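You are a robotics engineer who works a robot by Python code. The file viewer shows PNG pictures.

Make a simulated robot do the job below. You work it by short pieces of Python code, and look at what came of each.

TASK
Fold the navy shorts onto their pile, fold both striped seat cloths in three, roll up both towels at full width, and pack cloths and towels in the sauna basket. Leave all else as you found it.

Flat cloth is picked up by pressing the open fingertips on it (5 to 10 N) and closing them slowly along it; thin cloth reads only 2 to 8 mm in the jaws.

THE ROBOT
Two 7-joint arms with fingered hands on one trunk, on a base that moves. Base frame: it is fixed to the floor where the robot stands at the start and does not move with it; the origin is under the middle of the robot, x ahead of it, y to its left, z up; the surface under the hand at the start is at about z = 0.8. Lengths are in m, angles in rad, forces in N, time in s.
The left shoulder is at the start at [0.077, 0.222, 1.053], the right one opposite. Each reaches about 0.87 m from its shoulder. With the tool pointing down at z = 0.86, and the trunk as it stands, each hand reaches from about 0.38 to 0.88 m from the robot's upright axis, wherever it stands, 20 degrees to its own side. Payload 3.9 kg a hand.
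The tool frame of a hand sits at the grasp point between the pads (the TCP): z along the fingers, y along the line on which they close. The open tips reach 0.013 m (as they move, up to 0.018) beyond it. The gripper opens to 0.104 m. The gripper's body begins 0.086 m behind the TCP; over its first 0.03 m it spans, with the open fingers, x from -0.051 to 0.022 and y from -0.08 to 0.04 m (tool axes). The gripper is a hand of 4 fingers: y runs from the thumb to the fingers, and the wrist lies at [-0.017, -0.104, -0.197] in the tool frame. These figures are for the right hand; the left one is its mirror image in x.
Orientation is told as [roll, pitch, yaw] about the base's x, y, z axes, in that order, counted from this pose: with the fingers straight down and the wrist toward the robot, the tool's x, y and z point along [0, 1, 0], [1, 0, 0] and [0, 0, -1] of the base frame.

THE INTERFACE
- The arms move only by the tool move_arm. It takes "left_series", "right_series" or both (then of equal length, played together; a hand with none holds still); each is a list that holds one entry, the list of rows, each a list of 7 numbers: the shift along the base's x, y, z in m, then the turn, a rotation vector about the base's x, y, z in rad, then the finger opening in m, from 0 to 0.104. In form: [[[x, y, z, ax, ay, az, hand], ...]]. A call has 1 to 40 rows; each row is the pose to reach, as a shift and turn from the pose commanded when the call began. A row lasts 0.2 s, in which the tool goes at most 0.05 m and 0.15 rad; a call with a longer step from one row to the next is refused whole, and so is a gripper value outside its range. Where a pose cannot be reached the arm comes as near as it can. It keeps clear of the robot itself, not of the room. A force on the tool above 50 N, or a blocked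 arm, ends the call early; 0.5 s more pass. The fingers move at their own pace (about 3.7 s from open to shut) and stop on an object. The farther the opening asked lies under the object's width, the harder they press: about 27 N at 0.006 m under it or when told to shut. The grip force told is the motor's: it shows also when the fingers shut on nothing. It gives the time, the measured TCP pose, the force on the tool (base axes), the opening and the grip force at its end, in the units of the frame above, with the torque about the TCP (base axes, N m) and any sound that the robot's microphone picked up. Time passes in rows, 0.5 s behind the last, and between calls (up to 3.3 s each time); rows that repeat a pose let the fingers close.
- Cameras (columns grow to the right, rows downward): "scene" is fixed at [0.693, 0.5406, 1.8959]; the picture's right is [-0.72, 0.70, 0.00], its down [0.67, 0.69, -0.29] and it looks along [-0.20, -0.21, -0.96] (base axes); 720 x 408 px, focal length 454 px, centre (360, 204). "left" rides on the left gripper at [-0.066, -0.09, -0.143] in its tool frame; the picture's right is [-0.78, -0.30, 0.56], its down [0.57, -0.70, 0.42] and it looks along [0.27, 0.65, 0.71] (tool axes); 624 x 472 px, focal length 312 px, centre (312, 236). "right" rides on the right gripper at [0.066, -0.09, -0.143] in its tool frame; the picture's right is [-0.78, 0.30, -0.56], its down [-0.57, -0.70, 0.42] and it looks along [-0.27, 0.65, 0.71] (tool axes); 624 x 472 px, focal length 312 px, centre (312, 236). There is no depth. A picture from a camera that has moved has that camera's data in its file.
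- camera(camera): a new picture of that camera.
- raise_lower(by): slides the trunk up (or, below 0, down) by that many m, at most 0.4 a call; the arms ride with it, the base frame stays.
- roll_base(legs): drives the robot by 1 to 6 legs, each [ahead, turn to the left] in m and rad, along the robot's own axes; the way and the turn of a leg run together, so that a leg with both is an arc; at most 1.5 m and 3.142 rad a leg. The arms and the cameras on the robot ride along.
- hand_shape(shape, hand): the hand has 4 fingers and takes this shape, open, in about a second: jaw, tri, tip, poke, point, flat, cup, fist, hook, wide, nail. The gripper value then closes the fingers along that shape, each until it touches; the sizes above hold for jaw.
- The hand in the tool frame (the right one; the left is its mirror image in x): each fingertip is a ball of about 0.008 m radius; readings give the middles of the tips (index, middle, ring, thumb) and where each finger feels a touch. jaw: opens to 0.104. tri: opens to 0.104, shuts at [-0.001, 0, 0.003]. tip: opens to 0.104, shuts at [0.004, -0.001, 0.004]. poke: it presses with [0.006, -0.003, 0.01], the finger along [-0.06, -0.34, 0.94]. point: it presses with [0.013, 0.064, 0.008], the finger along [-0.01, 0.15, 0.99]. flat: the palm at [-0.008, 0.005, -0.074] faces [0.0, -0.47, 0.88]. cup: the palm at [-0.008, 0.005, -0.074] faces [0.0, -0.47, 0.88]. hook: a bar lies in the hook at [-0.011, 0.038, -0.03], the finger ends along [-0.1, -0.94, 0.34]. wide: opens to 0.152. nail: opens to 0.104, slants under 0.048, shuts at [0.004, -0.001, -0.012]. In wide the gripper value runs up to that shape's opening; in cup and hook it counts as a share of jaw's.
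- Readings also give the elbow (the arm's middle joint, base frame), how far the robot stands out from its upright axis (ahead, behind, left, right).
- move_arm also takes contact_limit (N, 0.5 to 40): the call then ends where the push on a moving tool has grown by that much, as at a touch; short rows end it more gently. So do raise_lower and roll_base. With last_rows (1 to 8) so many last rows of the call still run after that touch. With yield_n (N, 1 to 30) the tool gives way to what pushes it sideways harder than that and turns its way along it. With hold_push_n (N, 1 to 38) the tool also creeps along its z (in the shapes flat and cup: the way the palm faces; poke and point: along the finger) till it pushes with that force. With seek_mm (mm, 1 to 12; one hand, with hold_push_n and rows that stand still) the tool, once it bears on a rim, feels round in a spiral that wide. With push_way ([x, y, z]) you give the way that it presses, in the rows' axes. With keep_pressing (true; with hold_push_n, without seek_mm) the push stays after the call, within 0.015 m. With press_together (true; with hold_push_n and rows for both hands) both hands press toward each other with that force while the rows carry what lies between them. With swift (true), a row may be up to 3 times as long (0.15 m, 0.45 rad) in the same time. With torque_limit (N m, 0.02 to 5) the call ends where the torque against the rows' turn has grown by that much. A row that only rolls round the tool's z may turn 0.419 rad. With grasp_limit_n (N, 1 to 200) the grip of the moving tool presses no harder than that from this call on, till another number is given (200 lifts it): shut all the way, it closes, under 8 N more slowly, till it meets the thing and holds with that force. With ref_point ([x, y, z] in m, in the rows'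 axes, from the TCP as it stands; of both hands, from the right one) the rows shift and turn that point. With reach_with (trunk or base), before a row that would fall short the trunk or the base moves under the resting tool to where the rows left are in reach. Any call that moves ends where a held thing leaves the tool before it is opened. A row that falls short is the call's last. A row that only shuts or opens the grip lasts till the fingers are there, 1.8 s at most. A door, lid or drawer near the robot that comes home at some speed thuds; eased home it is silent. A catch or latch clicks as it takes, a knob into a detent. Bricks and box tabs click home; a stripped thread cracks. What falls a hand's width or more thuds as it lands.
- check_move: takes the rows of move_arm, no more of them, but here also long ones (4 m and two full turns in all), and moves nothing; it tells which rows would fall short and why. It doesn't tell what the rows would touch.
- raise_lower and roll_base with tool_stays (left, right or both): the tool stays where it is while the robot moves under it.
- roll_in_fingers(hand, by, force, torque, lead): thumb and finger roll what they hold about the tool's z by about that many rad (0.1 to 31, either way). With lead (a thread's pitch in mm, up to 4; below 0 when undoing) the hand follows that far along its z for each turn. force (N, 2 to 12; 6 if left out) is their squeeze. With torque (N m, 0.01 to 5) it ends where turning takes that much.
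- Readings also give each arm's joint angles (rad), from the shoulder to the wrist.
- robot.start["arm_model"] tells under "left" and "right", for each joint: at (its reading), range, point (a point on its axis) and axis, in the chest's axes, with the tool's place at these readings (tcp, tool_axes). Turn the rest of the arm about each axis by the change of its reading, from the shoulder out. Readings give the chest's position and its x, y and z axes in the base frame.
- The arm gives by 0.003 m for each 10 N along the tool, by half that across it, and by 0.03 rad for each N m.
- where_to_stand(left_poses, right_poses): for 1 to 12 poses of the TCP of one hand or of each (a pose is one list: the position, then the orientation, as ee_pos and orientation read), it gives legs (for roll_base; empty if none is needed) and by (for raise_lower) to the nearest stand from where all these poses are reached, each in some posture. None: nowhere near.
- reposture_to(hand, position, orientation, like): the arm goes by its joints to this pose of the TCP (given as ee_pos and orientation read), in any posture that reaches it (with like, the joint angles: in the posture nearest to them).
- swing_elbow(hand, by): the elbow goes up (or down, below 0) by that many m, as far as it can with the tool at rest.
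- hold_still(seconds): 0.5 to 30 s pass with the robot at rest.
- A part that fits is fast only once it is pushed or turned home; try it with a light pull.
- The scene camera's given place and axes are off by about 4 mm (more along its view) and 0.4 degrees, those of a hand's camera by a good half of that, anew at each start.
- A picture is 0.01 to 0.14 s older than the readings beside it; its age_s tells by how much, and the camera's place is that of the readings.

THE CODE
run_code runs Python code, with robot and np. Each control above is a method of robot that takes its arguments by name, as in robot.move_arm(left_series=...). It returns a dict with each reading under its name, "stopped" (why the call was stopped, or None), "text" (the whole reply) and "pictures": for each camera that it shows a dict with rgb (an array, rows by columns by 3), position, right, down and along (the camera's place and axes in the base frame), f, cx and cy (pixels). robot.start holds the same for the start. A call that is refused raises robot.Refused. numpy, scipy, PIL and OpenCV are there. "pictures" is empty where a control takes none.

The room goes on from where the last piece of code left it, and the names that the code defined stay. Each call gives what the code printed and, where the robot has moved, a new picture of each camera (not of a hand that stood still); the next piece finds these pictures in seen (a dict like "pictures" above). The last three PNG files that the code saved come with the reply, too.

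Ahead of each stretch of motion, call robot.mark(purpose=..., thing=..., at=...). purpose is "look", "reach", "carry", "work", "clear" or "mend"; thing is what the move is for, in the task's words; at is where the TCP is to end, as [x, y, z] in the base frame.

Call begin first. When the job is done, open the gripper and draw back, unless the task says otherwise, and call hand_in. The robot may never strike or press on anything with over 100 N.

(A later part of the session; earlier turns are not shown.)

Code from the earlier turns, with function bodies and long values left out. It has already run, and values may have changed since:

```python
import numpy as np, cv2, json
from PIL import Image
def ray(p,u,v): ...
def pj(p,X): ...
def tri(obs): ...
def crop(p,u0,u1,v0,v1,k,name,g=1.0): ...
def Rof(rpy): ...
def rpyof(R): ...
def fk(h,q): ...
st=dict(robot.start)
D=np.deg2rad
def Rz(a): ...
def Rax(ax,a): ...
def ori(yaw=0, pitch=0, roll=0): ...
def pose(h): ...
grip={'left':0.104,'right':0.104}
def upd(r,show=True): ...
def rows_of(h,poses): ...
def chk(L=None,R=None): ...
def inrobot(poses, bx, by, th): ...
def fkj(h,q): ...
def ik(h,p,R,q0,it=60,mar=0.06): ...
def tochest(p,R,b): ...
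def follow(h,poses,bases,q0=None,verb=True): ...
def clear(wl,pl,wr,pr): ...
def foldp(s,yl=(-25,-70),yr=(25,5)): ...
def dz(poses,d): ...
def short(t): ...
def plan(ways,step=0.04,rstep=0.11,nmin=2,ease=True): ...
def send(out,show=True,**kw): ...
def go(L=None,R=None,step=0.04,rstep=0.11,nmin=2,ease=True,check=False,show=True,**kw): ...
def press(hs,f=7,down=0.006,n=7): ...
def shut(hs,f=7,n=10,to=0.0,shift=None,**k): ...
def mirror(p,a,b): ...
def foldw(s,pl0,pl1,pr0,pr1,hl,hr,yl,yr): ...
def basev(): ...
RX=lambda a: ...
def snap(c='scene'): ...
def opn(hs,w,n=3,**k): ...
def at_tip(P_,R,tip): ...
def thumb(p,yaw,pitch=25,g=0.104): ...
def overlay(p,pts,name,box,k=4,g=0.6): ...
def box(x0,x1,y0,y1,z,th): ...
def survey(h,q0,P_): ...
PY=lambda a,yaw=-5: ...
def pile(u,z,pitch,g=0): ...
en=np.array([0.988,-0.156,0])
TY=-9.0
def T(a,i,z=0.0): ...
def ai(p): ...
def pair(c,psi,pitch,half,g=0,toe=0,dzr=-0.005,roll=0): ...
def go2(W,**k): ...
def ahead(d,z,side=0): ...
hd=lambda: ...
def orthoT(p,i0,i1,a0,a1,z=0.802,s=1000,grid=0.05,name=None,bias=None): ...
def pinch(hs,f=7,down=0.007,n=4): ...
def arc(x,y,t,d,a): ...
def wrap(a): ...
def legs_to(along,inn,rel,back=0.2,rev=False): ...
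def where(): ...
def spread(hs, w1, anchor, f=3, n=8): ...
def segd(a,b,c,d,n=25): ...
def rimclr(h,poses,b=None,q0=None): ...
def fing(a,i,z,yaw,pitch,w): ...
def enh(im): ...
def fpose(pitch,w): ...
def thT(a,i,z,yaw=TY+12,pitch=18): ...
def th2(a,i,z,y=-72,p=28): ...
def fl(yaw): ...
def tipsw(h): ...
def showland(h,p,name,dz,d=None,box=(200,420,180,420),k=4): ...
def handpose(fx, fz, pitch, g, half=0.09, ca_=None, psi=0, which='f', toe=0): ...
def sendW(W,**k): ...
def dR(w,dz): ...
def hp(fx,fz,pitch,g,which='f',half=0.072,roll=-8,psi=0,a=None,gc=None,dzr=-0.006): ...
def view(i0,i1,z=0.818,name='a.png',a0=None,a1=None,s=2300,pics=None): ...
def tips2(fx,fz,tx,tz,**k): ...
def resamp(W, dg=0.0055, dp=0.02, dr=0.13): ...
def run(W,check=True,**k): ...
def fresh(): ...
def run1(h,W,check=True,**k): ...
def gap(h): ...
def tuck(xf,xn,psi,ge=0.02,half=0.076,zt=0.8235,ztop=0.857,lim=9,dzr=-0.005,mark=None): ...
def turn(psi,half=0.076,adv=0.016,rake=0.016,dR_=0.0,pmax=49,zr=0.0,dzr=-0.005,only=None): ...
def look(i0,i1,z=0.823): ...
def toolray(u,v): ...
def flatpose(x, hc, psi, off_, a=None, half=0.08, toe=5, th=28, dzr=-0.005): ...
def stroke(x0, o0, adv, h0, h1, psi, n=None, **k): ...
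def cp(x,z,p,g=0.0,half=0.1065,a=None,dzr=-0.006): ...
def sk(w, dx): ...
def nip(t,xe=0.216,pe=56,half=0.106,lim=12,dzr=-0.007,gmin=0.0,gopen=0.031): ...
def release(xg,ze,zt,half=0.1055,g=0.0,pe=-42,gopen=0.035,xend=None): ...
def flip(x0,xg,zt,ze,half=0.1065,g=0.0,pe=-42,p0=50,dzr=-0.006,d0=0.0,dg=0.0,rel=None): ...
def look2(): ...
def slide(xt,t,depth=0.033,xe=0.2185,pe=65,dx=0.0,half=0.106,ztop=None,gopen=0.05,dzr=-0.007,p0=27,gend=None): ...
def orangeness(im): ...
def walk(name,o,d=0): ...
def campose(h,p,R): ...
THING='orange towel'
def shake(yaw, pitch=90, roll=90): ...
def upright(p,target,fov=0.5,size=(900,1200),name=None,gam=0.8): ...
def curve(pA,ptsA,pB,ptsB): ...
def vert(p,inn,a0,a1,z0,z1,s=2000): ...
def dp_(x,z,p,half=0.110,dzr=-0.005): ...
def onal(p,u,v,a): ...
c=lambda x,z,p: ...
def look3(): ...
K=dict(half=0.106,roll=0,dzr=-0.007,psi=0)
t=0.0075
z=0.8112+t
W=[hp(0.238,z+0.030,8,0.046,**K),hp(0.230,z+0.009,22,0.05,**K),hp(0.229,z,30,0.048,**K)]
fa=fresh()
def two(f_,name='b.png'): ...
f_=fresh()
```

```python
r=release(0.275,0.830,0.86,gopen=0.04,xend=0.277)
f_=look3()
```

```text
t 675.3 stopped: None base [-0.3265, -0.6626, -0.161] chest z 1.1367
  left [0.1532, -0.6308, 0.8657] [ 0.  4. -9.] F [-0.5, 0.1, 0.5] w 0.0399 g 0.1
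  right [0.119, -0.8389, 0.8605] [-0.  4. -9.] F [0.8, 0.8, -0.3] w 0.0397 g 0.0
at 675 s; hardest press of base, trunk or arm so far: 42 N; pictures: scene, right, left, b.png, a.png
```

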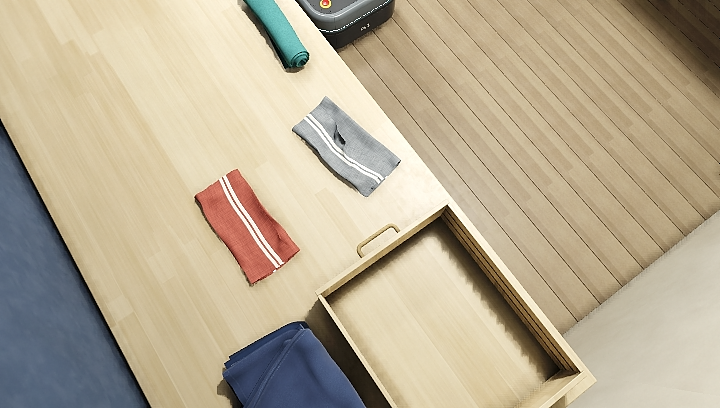

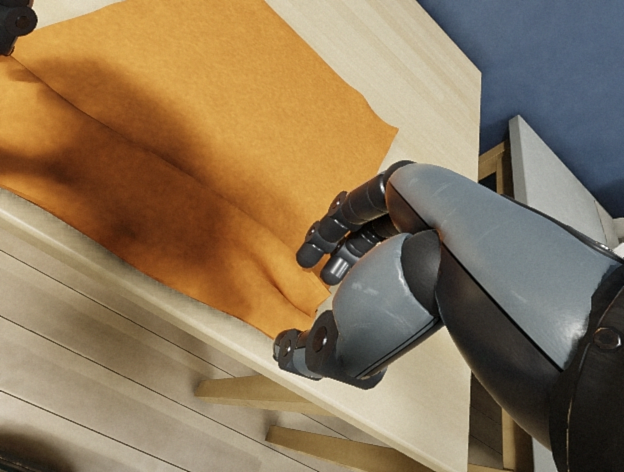

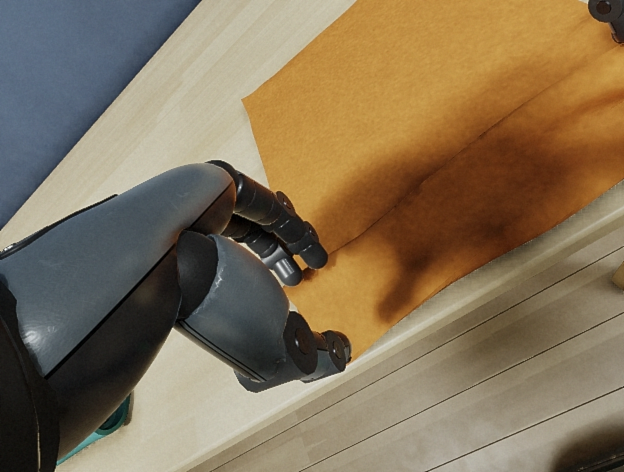

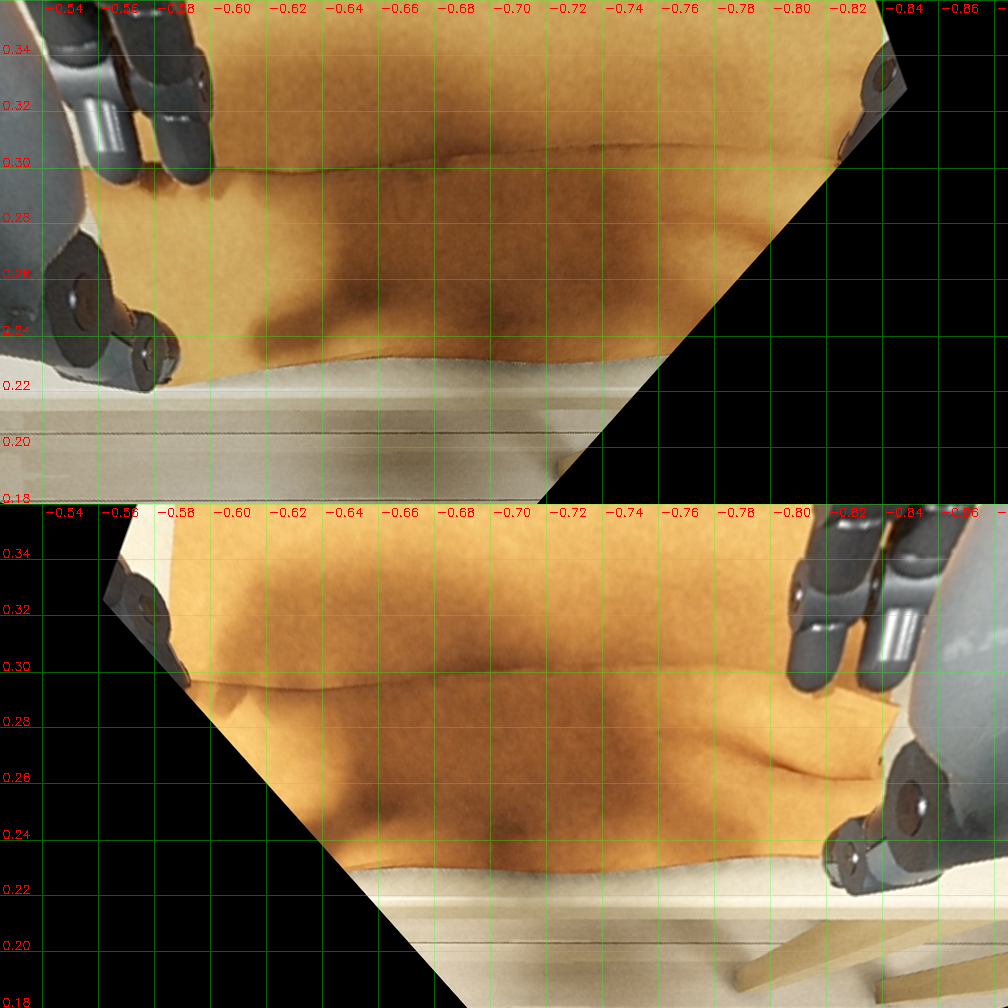

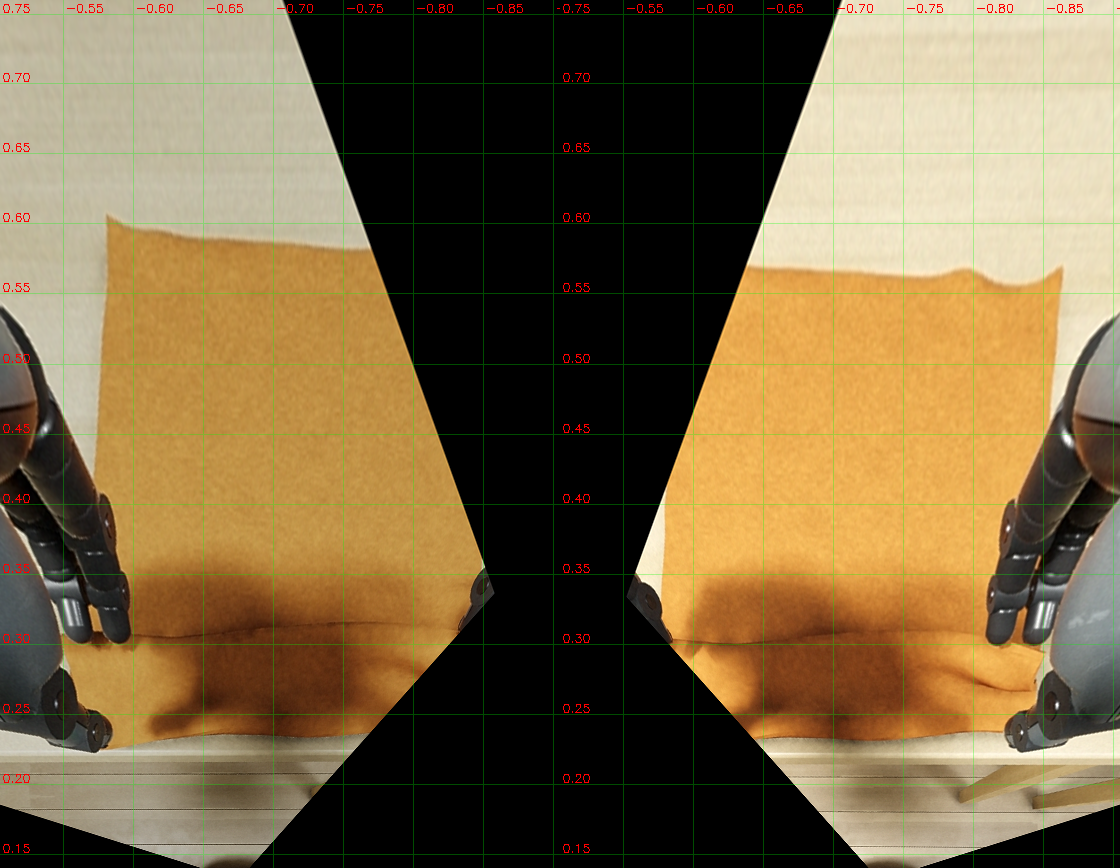

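```python
CA=-0.703
def land(xl,t,dx=0,gopen=0.045,p0=26,half=0.106,dzr=-0.007,ztop=None):
    K=dict(half=half,roll=0,dzr=dzr,psi=0);z=0.8112+t
    return [sk(hp(xl+0.002,ztop or z+0.028,8,gopen-0.003,**K),dx),sk(hp(xl,z+0.008,p0*0.8,gopen,**K),dx),sk(hp(xl,z,p0,gopen,**K),dx)]
def drag(xl,t,xe,pe,dx=0,gopen=0.045,gend=0.03,p0=26,half=0.106,dzr=-0.007):
    K=dict(half=half,roll=0,dzr=dzr,psi=0);z=0.8112+t
    return [sk(hp(xl+(xe-xl)*0.55,z,p0+(pe-p0)*0.45,(gopen+gend)/2+0.004,**K),dx*0.45),hp(xe,z-0.001,pe,gend,**K)]
robot.mark(purpose='work',thing=THING,at=hp(0.218,0.82,58,0.0,half=0.106,roll=0)[0][0].tolist())
r=run(land(0.260,0.008,dx=0.0),dp=0.012,dr=0.125)
r=run(drag(0.260,0.008,0.2195,56,gend=0.034),dp=0.012,dr=0.125)
r=nip(0.009,xe=0.217,pe=58,gopen=0.034,lim=16)
f_=fresh();two(f_)
```

```text
t 677.0 stopped: None base [-0.3265, -0.6626, -0.161] chest z 1.1362
  left [0.1341, -0.6258, 0.8111] [  0. -26.  -9.] F [-1.2, -1.3, 1.9] w 0.0451 g 0.1
  right [0.1012, -0.835, 0.8056] [ -0. -27.  -9.] F [-1.1, -1.1, 6.8] w 0.0458 g 0.0
t 678.5 stopped: None base [-0.3265, -0.6626, -0.161] chest z 1.1374
  left [0.1074, -0.622, 0.7984] [ -1. -56.  -9.] F [-0.5, -2.0, -0.8] w 0.0347 g 0.1
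  right [0.0737, -0.8297, 0.7922] [  0. -56.  -9.] F [2.3, 0.5, 5.9] w 0.0357 g 3.2
t 681.6 stopped: None base [-0.3265, -0.6626, -0.161] chest z 1.1373
  left [0.1112, -0.6217, 0.8104] [  1. -58.  -9.] F [-0.6, -2.1, -0.8] w 0.0105 g 16.4
  right [0.0787, -0.8323, 0.804] [ -0. -58.  -9.] F [2.0, 0.7, 6.2] w 0.0099 g 16.5
gaps 0.0011 0.002
at 682 s; hardest press of base, trunk or arm so far: 42 N; pictures: scene, right, left, b.png
```

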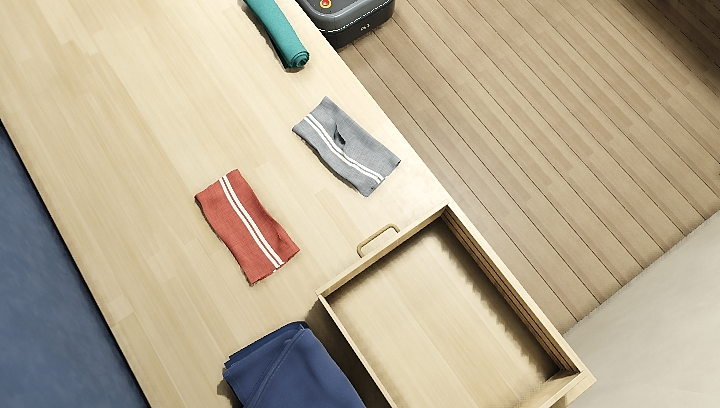

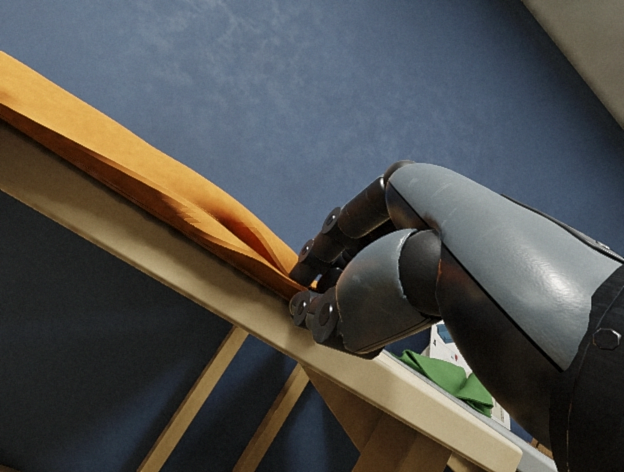

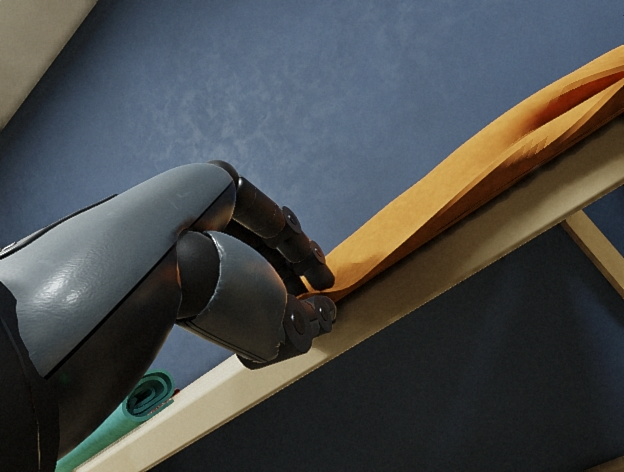

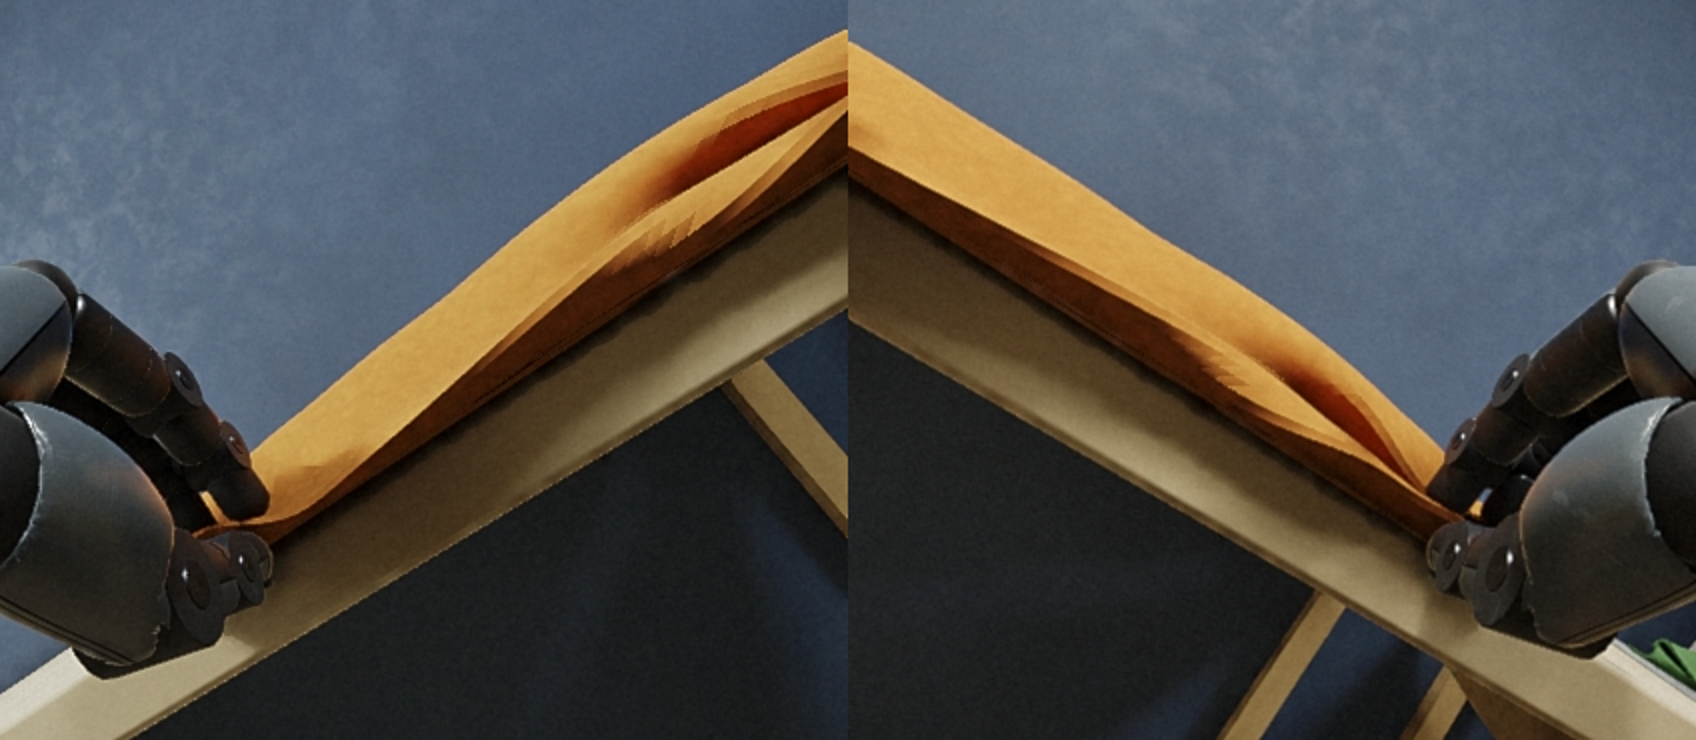

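```python
l,rr=f_['left'],f_['right']
crop(l,440,624,40,220,6,'a.png',0.7);crop(rr,110,310,150,320,6,'b.png',0.7)
for a,b in(((665,232),(1235,372)),((640,205),(1255,355)),((812,135),(1380,470))):
    X,e=tri([(l,200+a[0]/2,30+a[1]/2),(rr,(b[0]-848)/2,30+b[1]/2)]);print(ai(X),e)
print([ai(t) for t in tipsw('left')],[ai(t) for t in tipsw('right')])
print(st['left_touch'],st['right_touch'])
```

```text
[-0.733  0.218  0.809] [array([5.7, 6.6]), array([ 4.8, -6.2])]
[-0.734  0.222  0.817] [array([7.1, 8. ]), array([ 5.6, -7.8])]
[-0.788  0.254  0.809] [array([4.7, 5.1]), array([ 3.1, -4.4])]
[array([-0.604,  0.216,  0.819]), array([-0.586,  0.214,  0.819]), array([-0.567,  0.211,  0.817]), array([-0.598,  0.204,  0.804])] [array([-0.802,  0.217,  0.812]), array([-0.821,  0.22 ,  0.817]), array([-0.84 ,  0.212,  0.811]), array([-0.811,  0.206,  0.8  ])]
[None, None, None, [-0.0042, -0.0136, 0.0137]] [None, None, None, [0.0038, -0.0274, 0.013]]
at 682 s; hardest press of base, trunk or arm so far: 42 N; pictures: a.png, b.png
```

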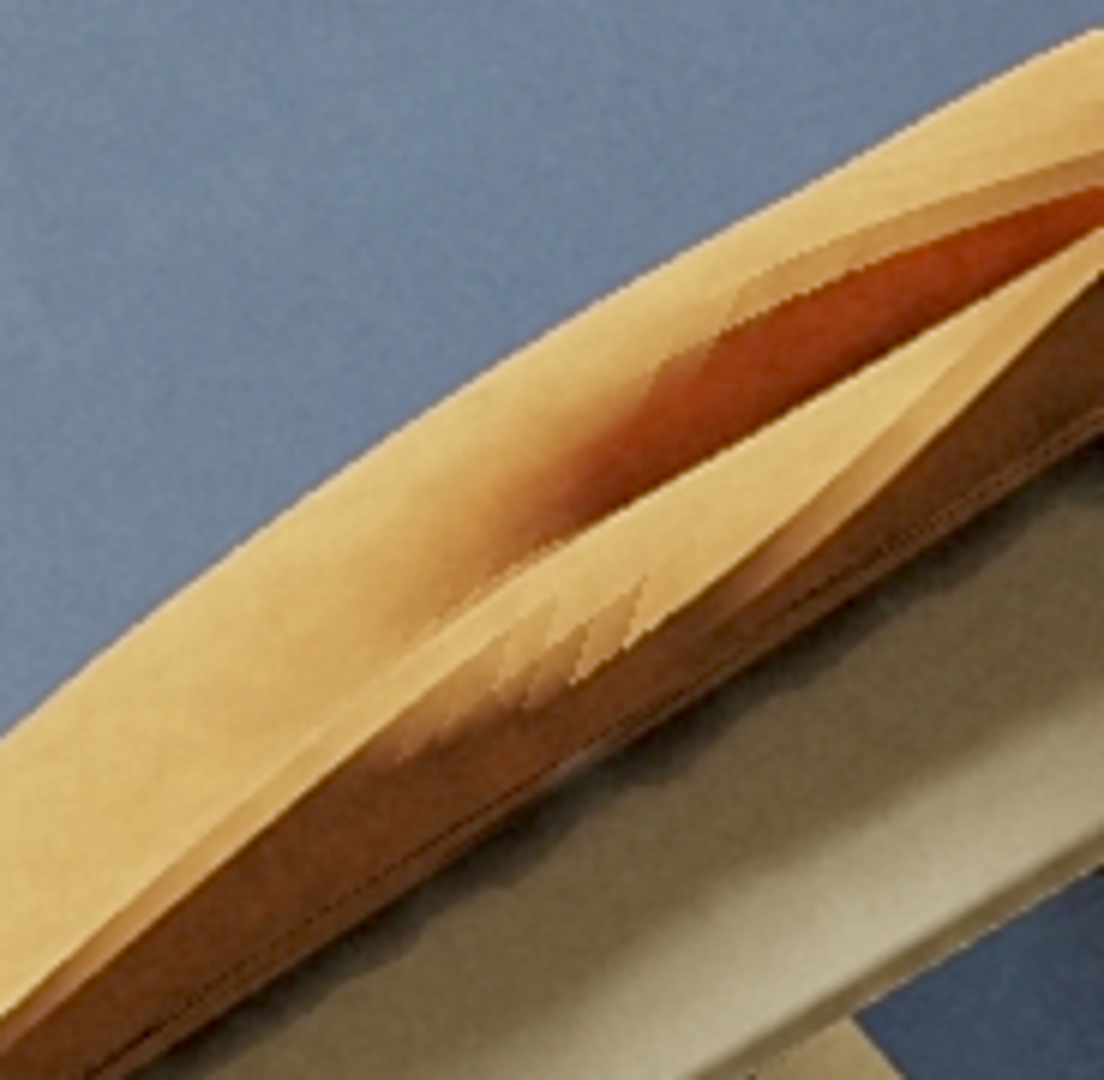

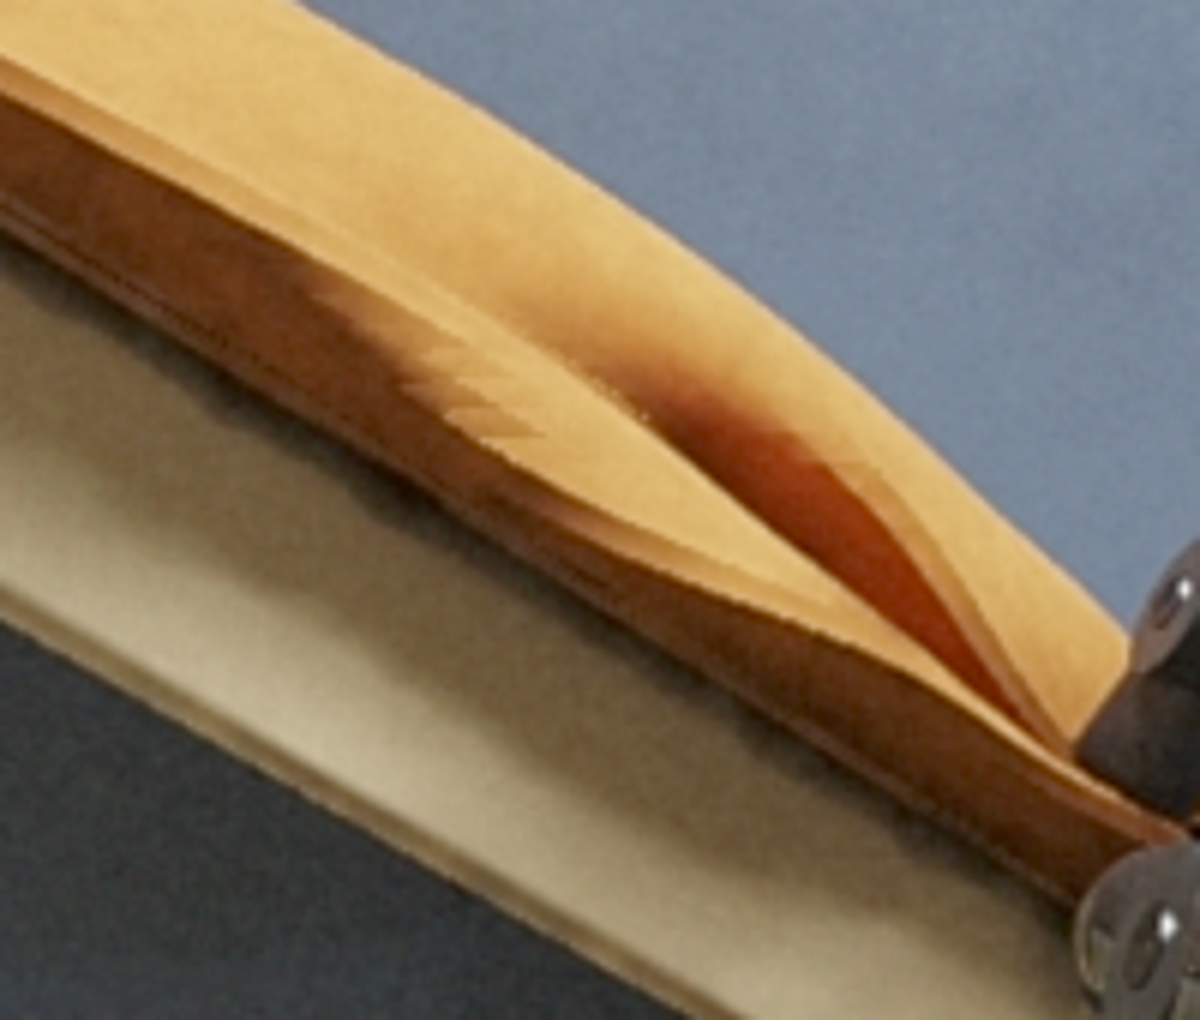

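```python
r=flip(0.181,0.279,0.858,0.831,d0=-0.006,dg=0.004)
print(gap('left'),gap('right'))
f_=fresh();view(0.18,0.36,z=0.816,pics={'left':f_['left'],'right':f_['right']},name='b.png',s=2800)
```

```text
t 685.5 stopped: None base [-0.3265, -0.6626, -0.161] chest z 1.1362
  left [0.1847, -0.6331, 0.8313] [ 0. 42. -9.] F [0.0, 0.1, 3.0] w 0.0042 g 16.2
  right [0.1476, -0.8434, 0.8237] [-0. 43. -9.] F [0.7, -0.5, 3.6] w 0.0053 g 16.4
-0.0001500000000000043 -0.0003499999999999996
at 686 s; hardest press of base, trunk or arm so far: 42 N; pictures: scene, right, left, b.png
```

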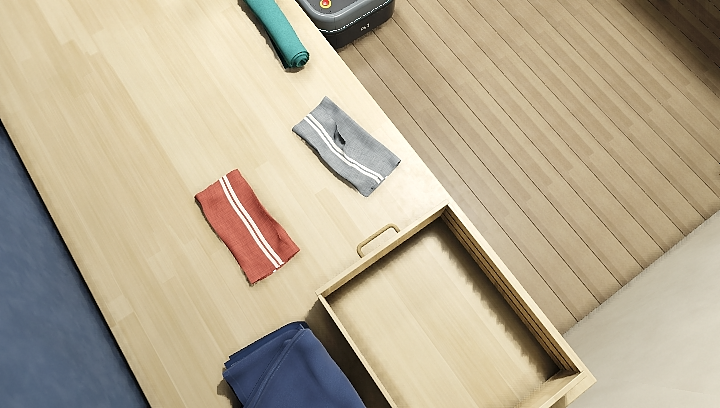

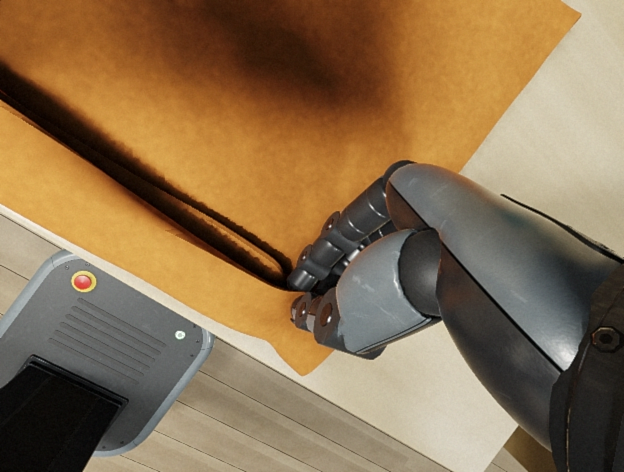

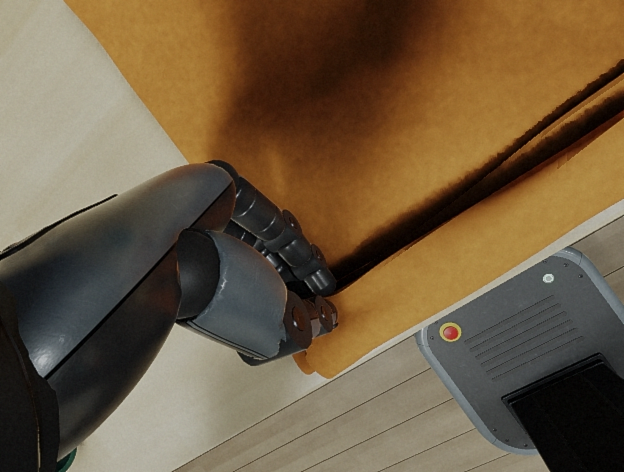

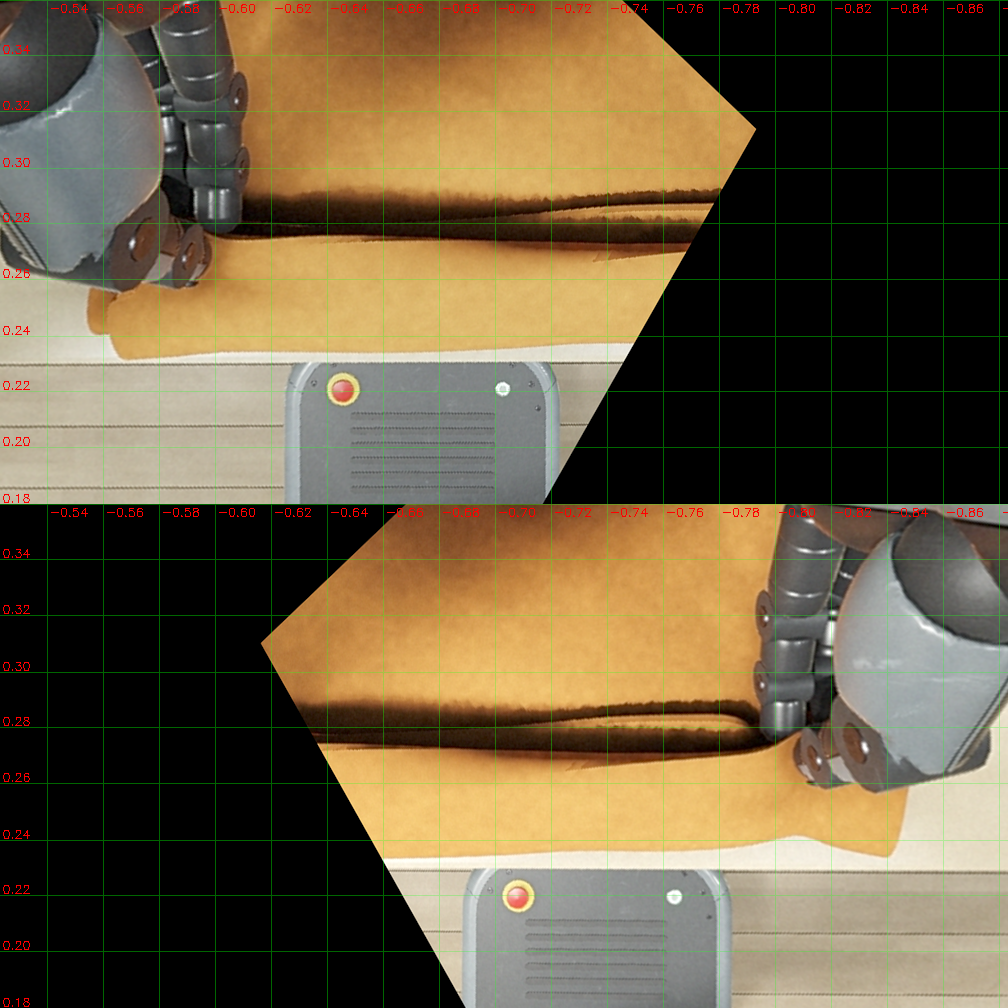

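```python
xg,ze,pe,zr=0.292,0.830,-45,0.866
K=dict(half=0.1055,roll=0,dzr=-0.0065,psi=0);d=0.017
tx=xg-d/2*np.cos(D(pe))+0.002;tz=ze+d/2*np.sin(D(-pe))-0.001;fx=xg+d/2*np.cos(D(pe))-0.003
W=[sk(w,0.005) for w in[cp(xg,ze,pe),tips2(fx+0.012,0.8205,tx,tz,**K),tips2(fx+0.026,0.8215,tx,tz+0.003,**K),tips2(fx+0.030,zr-0.012,tx-0.001,zr+0.004,**K),hp(xg+0.004,zr+0.002,-4,0.042,**K)]]
robot.mark(purpose='work',thing=THING,at=W[-1][0][0].tolist())
r=run(W,dp=0.012,dr=0.125)
f_=look3()
```

```text
t 688.8 stopped: None base [-0.3265, -0.6626, -0.161] chest z 1.1364
  left [0.1724, -0.6318, 0.8739] [ 0.  4. -9.] F [-0.2, -0.3, 0.6] w 0.0399 g 0.1
  right [0.1355, -0.8408, 0.8652] [-0.  4. -9.] F [0.2, 0.4, -0.5] w 0.0391 g 0.1
at 689 s; hardest press of base, trunk or arm so far: 42 N; pictures: scene, right, left, b.png, a.png
```

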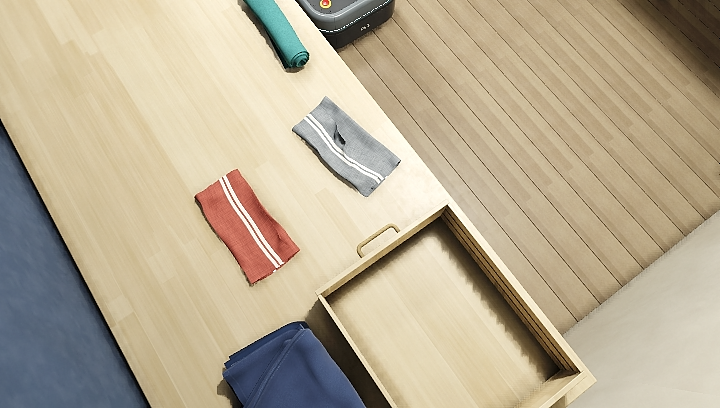

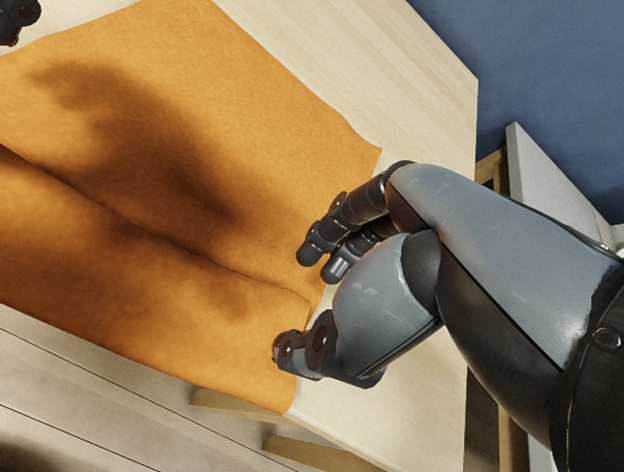

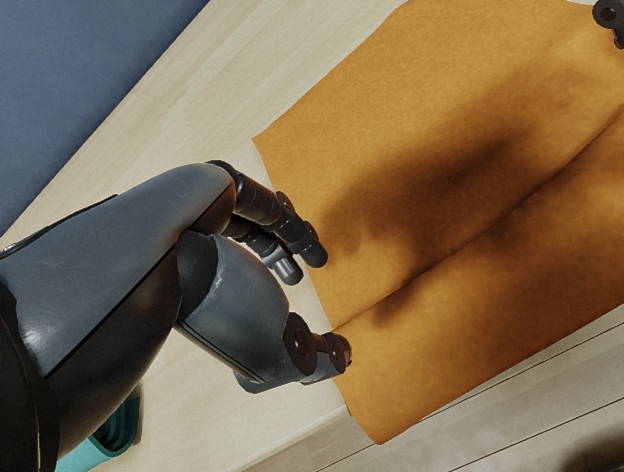

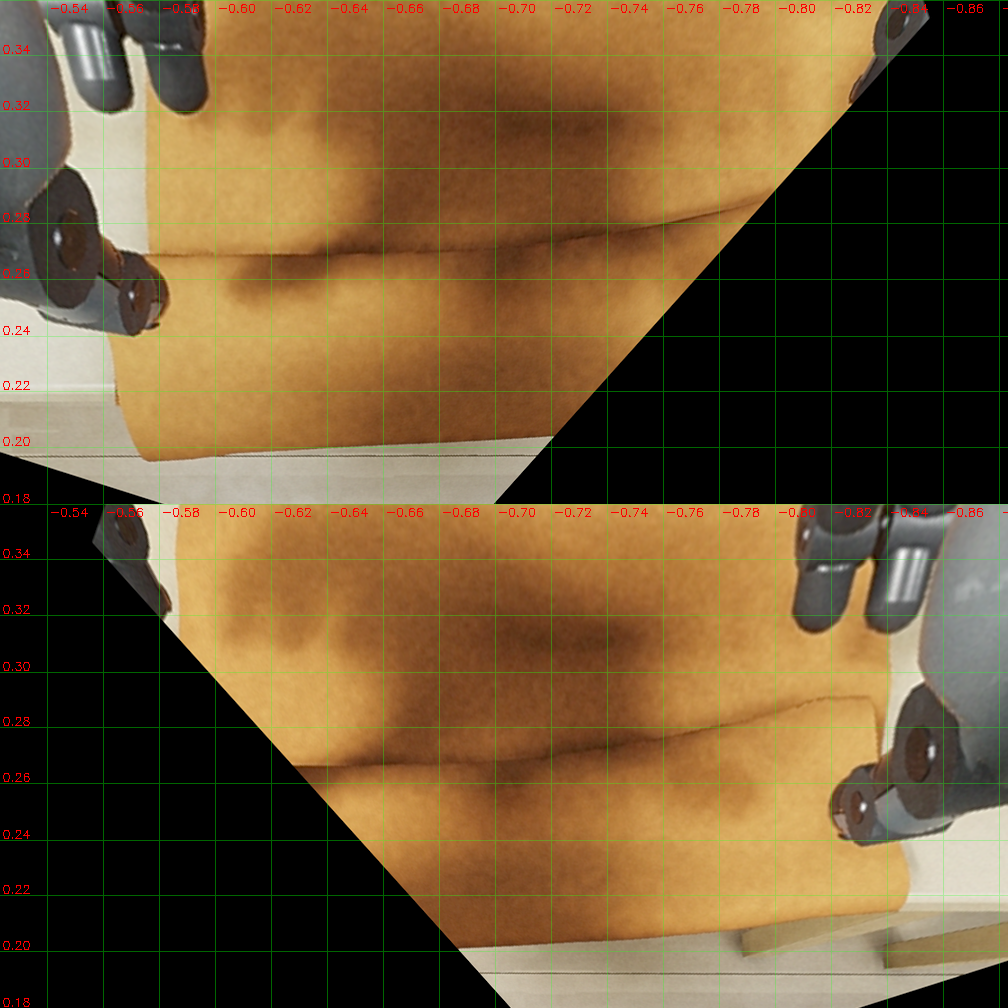

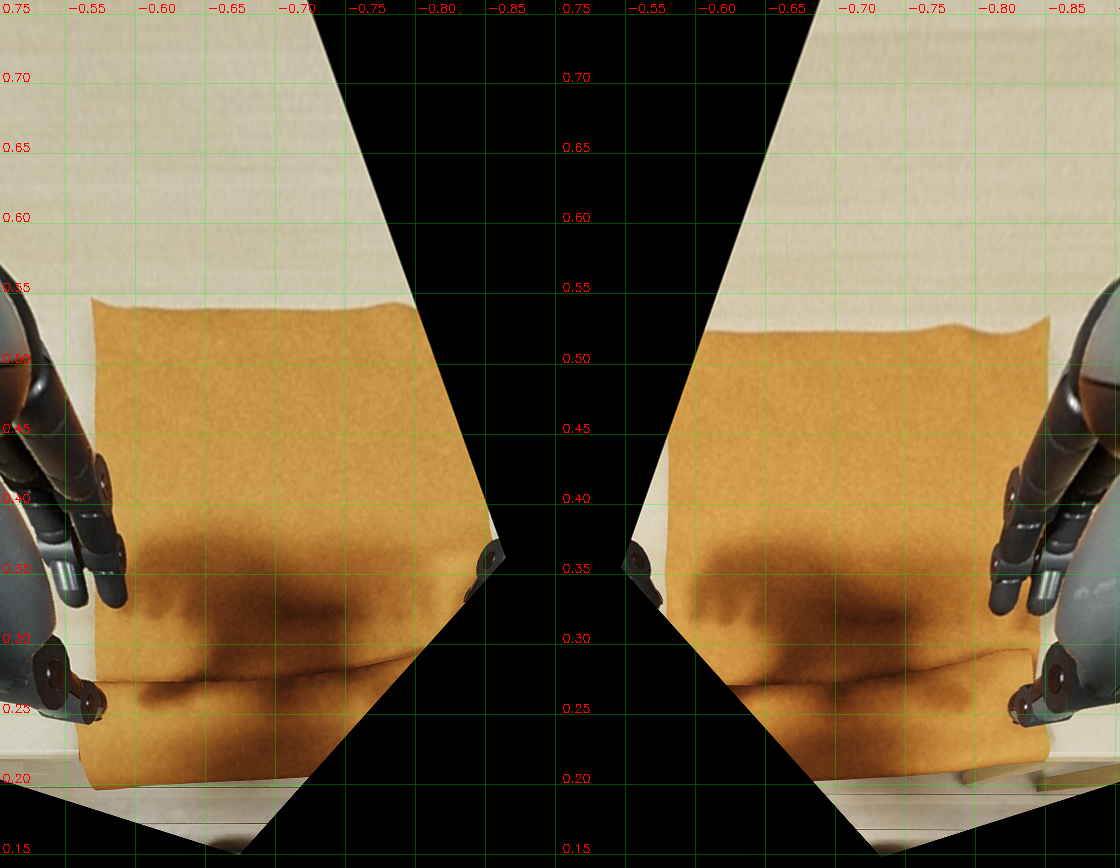

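```python
CA=-0.7065
P=lambda x,z,p=0,g=0.02:pair(T(CA,x,z),TY,p,0.10,g=g,dzr=-0.0065)
robot.mark(purpose='mend',thing=THING,at=P(0.252,0.818)[0][0].tolist())
r=go2([P(0.325,0.862,-2,0.026),P(0.337,0.828)],step=0.025)
def wipe(dx,f=5,n=None,step=0.02,pre=0,down=0.0,post=1):
    n=n or int(np.ceil(abs(dx)/step));rows=[]
    for i in range(pre):rows.append([0,0,-down*min(1,(i+1)/2),0,0,0])
    for i in range(n):rows.append([*map(float,en[:2]*dx*(i+1)/n),-down,0,0,0])
    rows+=[rows[-1]]*post
    return upd(robot.move_arm(**{h+'_series':[[x+[grip[h]] for x in rows]] for h in('left','right')},hold_push_n=f))
r=wipe(-0.085,pre=5,down=0.007,post=3)
f_=fresh();print([ai(pose(h)[0]) for h in('left','right')])
a=orthoT(f_['left'],0.10,0.76,CA-0.2,CA+0.2,z=0.809,s=1400,grid=0.05);b=orthoT(f_['right'],0.10,0.76,CA-0.2,CA+0.2,z=0.803,s=1400,grid=0.05)
Image.fromarray(np.hstack([a,b])).save('a.png')
```

```text
t 691.0 stopped: None base [-0.3265, -0.6626, -0.161] chest z 1.1364
  left [0.239, -0.653, 0.8282] [ 0. -0. -9.] F [-0.2, -0.3, 0.1] w 0.0204 g 0.1
  right [0.2067, -0.8491, 0.822] [ 0. -0. -9.] F [0.6, 0.6, -0.3] w 0.0195 g 0.0
t 694.0 stopped: None base [-0.3265, -0.6626, -0.161] chest z 1.1364
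  left [0.156, -0.6396, 0.8181] [ 0. -1. -9.] F [1.0, 0.1, 5.4] w 0.0206 g 0.0
  right [0.123, -0.8356, 0.8118] [ 0. -0. -9.] F [1.3, 0.9, 5.2] w 0.0199 g 0.0
[array([-0.608,  0.254,  0.818]), array([-0.806,  0.252,  0.812])]
at 695 s; hardest press of base, trunk or arm so far: 42 N; pictures: scene, right, left, a.png
```

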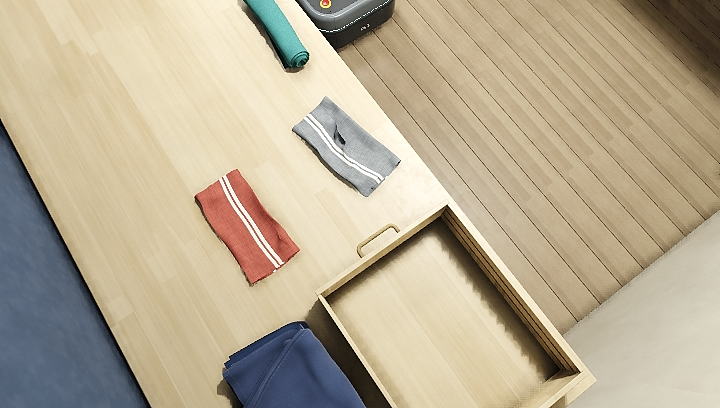

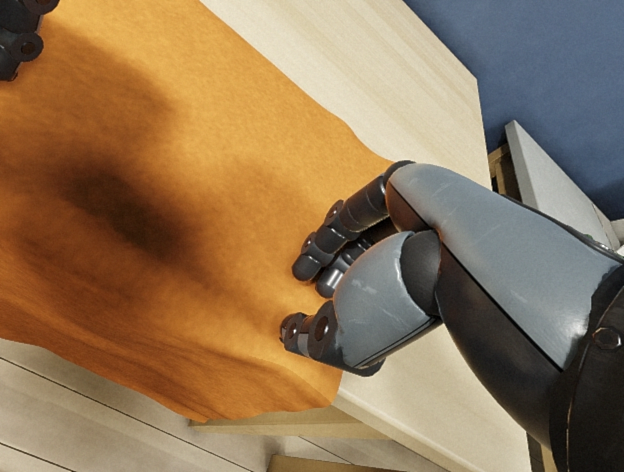

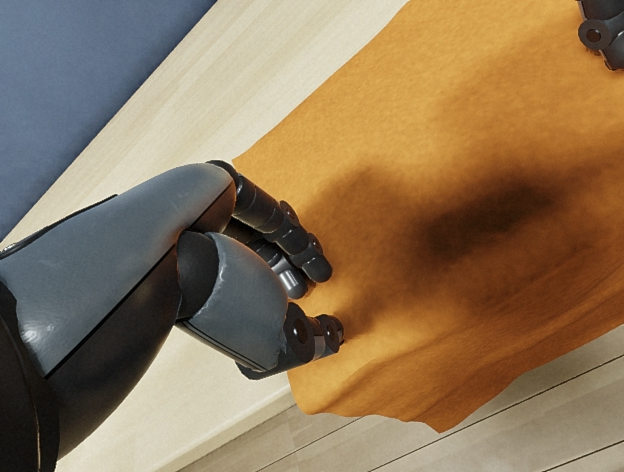

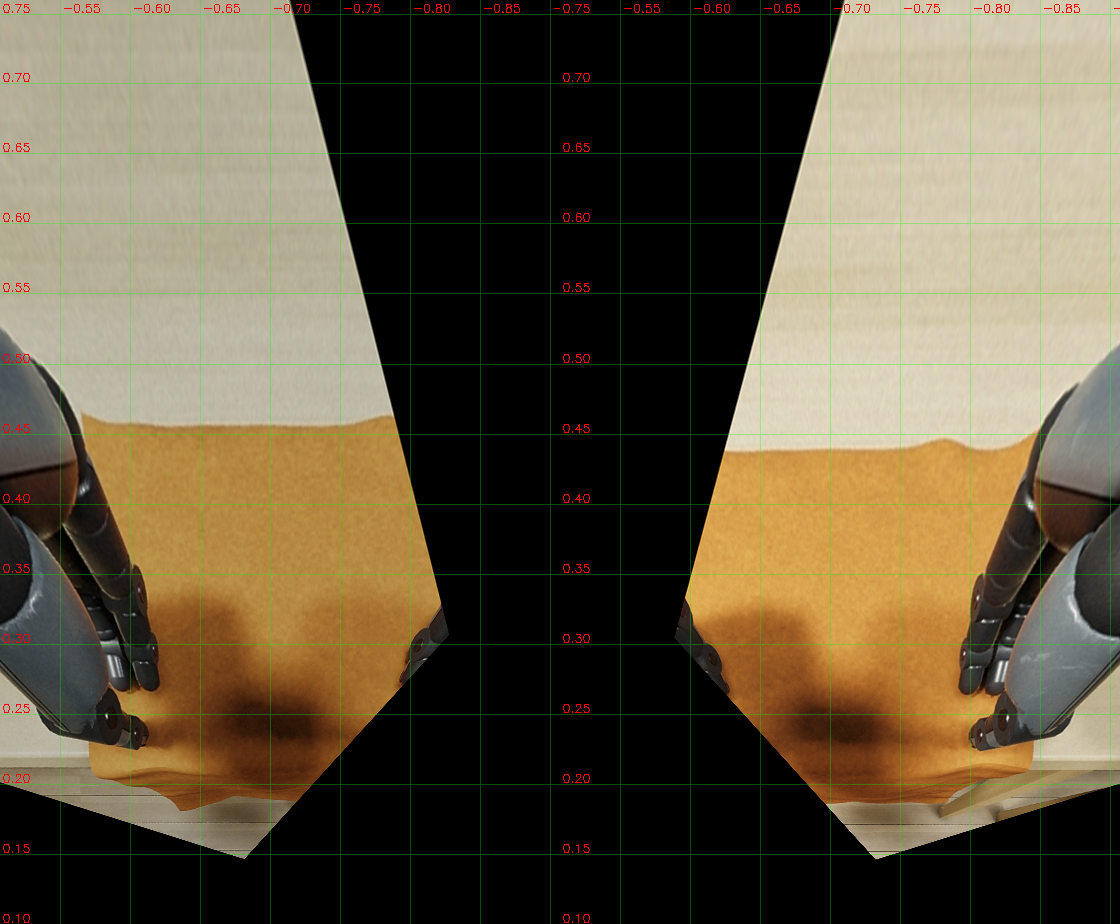

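```python
r=wipe(0.22,step=0.025,post=2)
print([ai(pose(h)[0]) for h in('left','right')])
K=dict(half=0.108,roll=0,dzr=-0.007,psi=0)
W=[P(0.465,0.845,0,0.024),P(0.36,0.875,2,0.04),hp(0.245,0.862,8,0.05,**K)]
robot.mark(purpose='reach',thing=THING,at=hp(0.218,0.815,52,0.0,**K)[0][0].tolist())
if not r['stopped']:r=go2(W,step=0.035)
f_=look3()
```

```text
t 701.4 stopped: None base [-0.3265, -0.6626, -0.161] chest z 1.1365
  left [0.3716, -0.6743, 0.8201] [ 0. -1. -9.] F [-1.3, -0.3, 4.2] w 0.0195 g 0.0
  right [0.3389, -0.8698, 0.8122] [ 0. -0. -9.] F [-0.9, 1.2, 4.2] w 0.0122 g 0.6
[array([-0.608,  0.472,  0.82 ]), array([-0.806,  0.471,  0.812])]
t 704.2 stopped: None base [-0.3265, -0.6626, -0.161] chest z 1.136
  left [0.1178, -0.6234, 0.8585] [-0. -7. -9.] F [-0.5, -0.5, -0.1] w 0.0496 g 0.1
  right [0.0833, -0.8386, 0.8512] [-0. -8. -9.] F [0.9, 0.4, -0.1] w 0.0485 g 0.0
at 704 s; hardest press of base, trunk or arm so far: 42 N; pictures: scene, right, left, b.png, a.png
```

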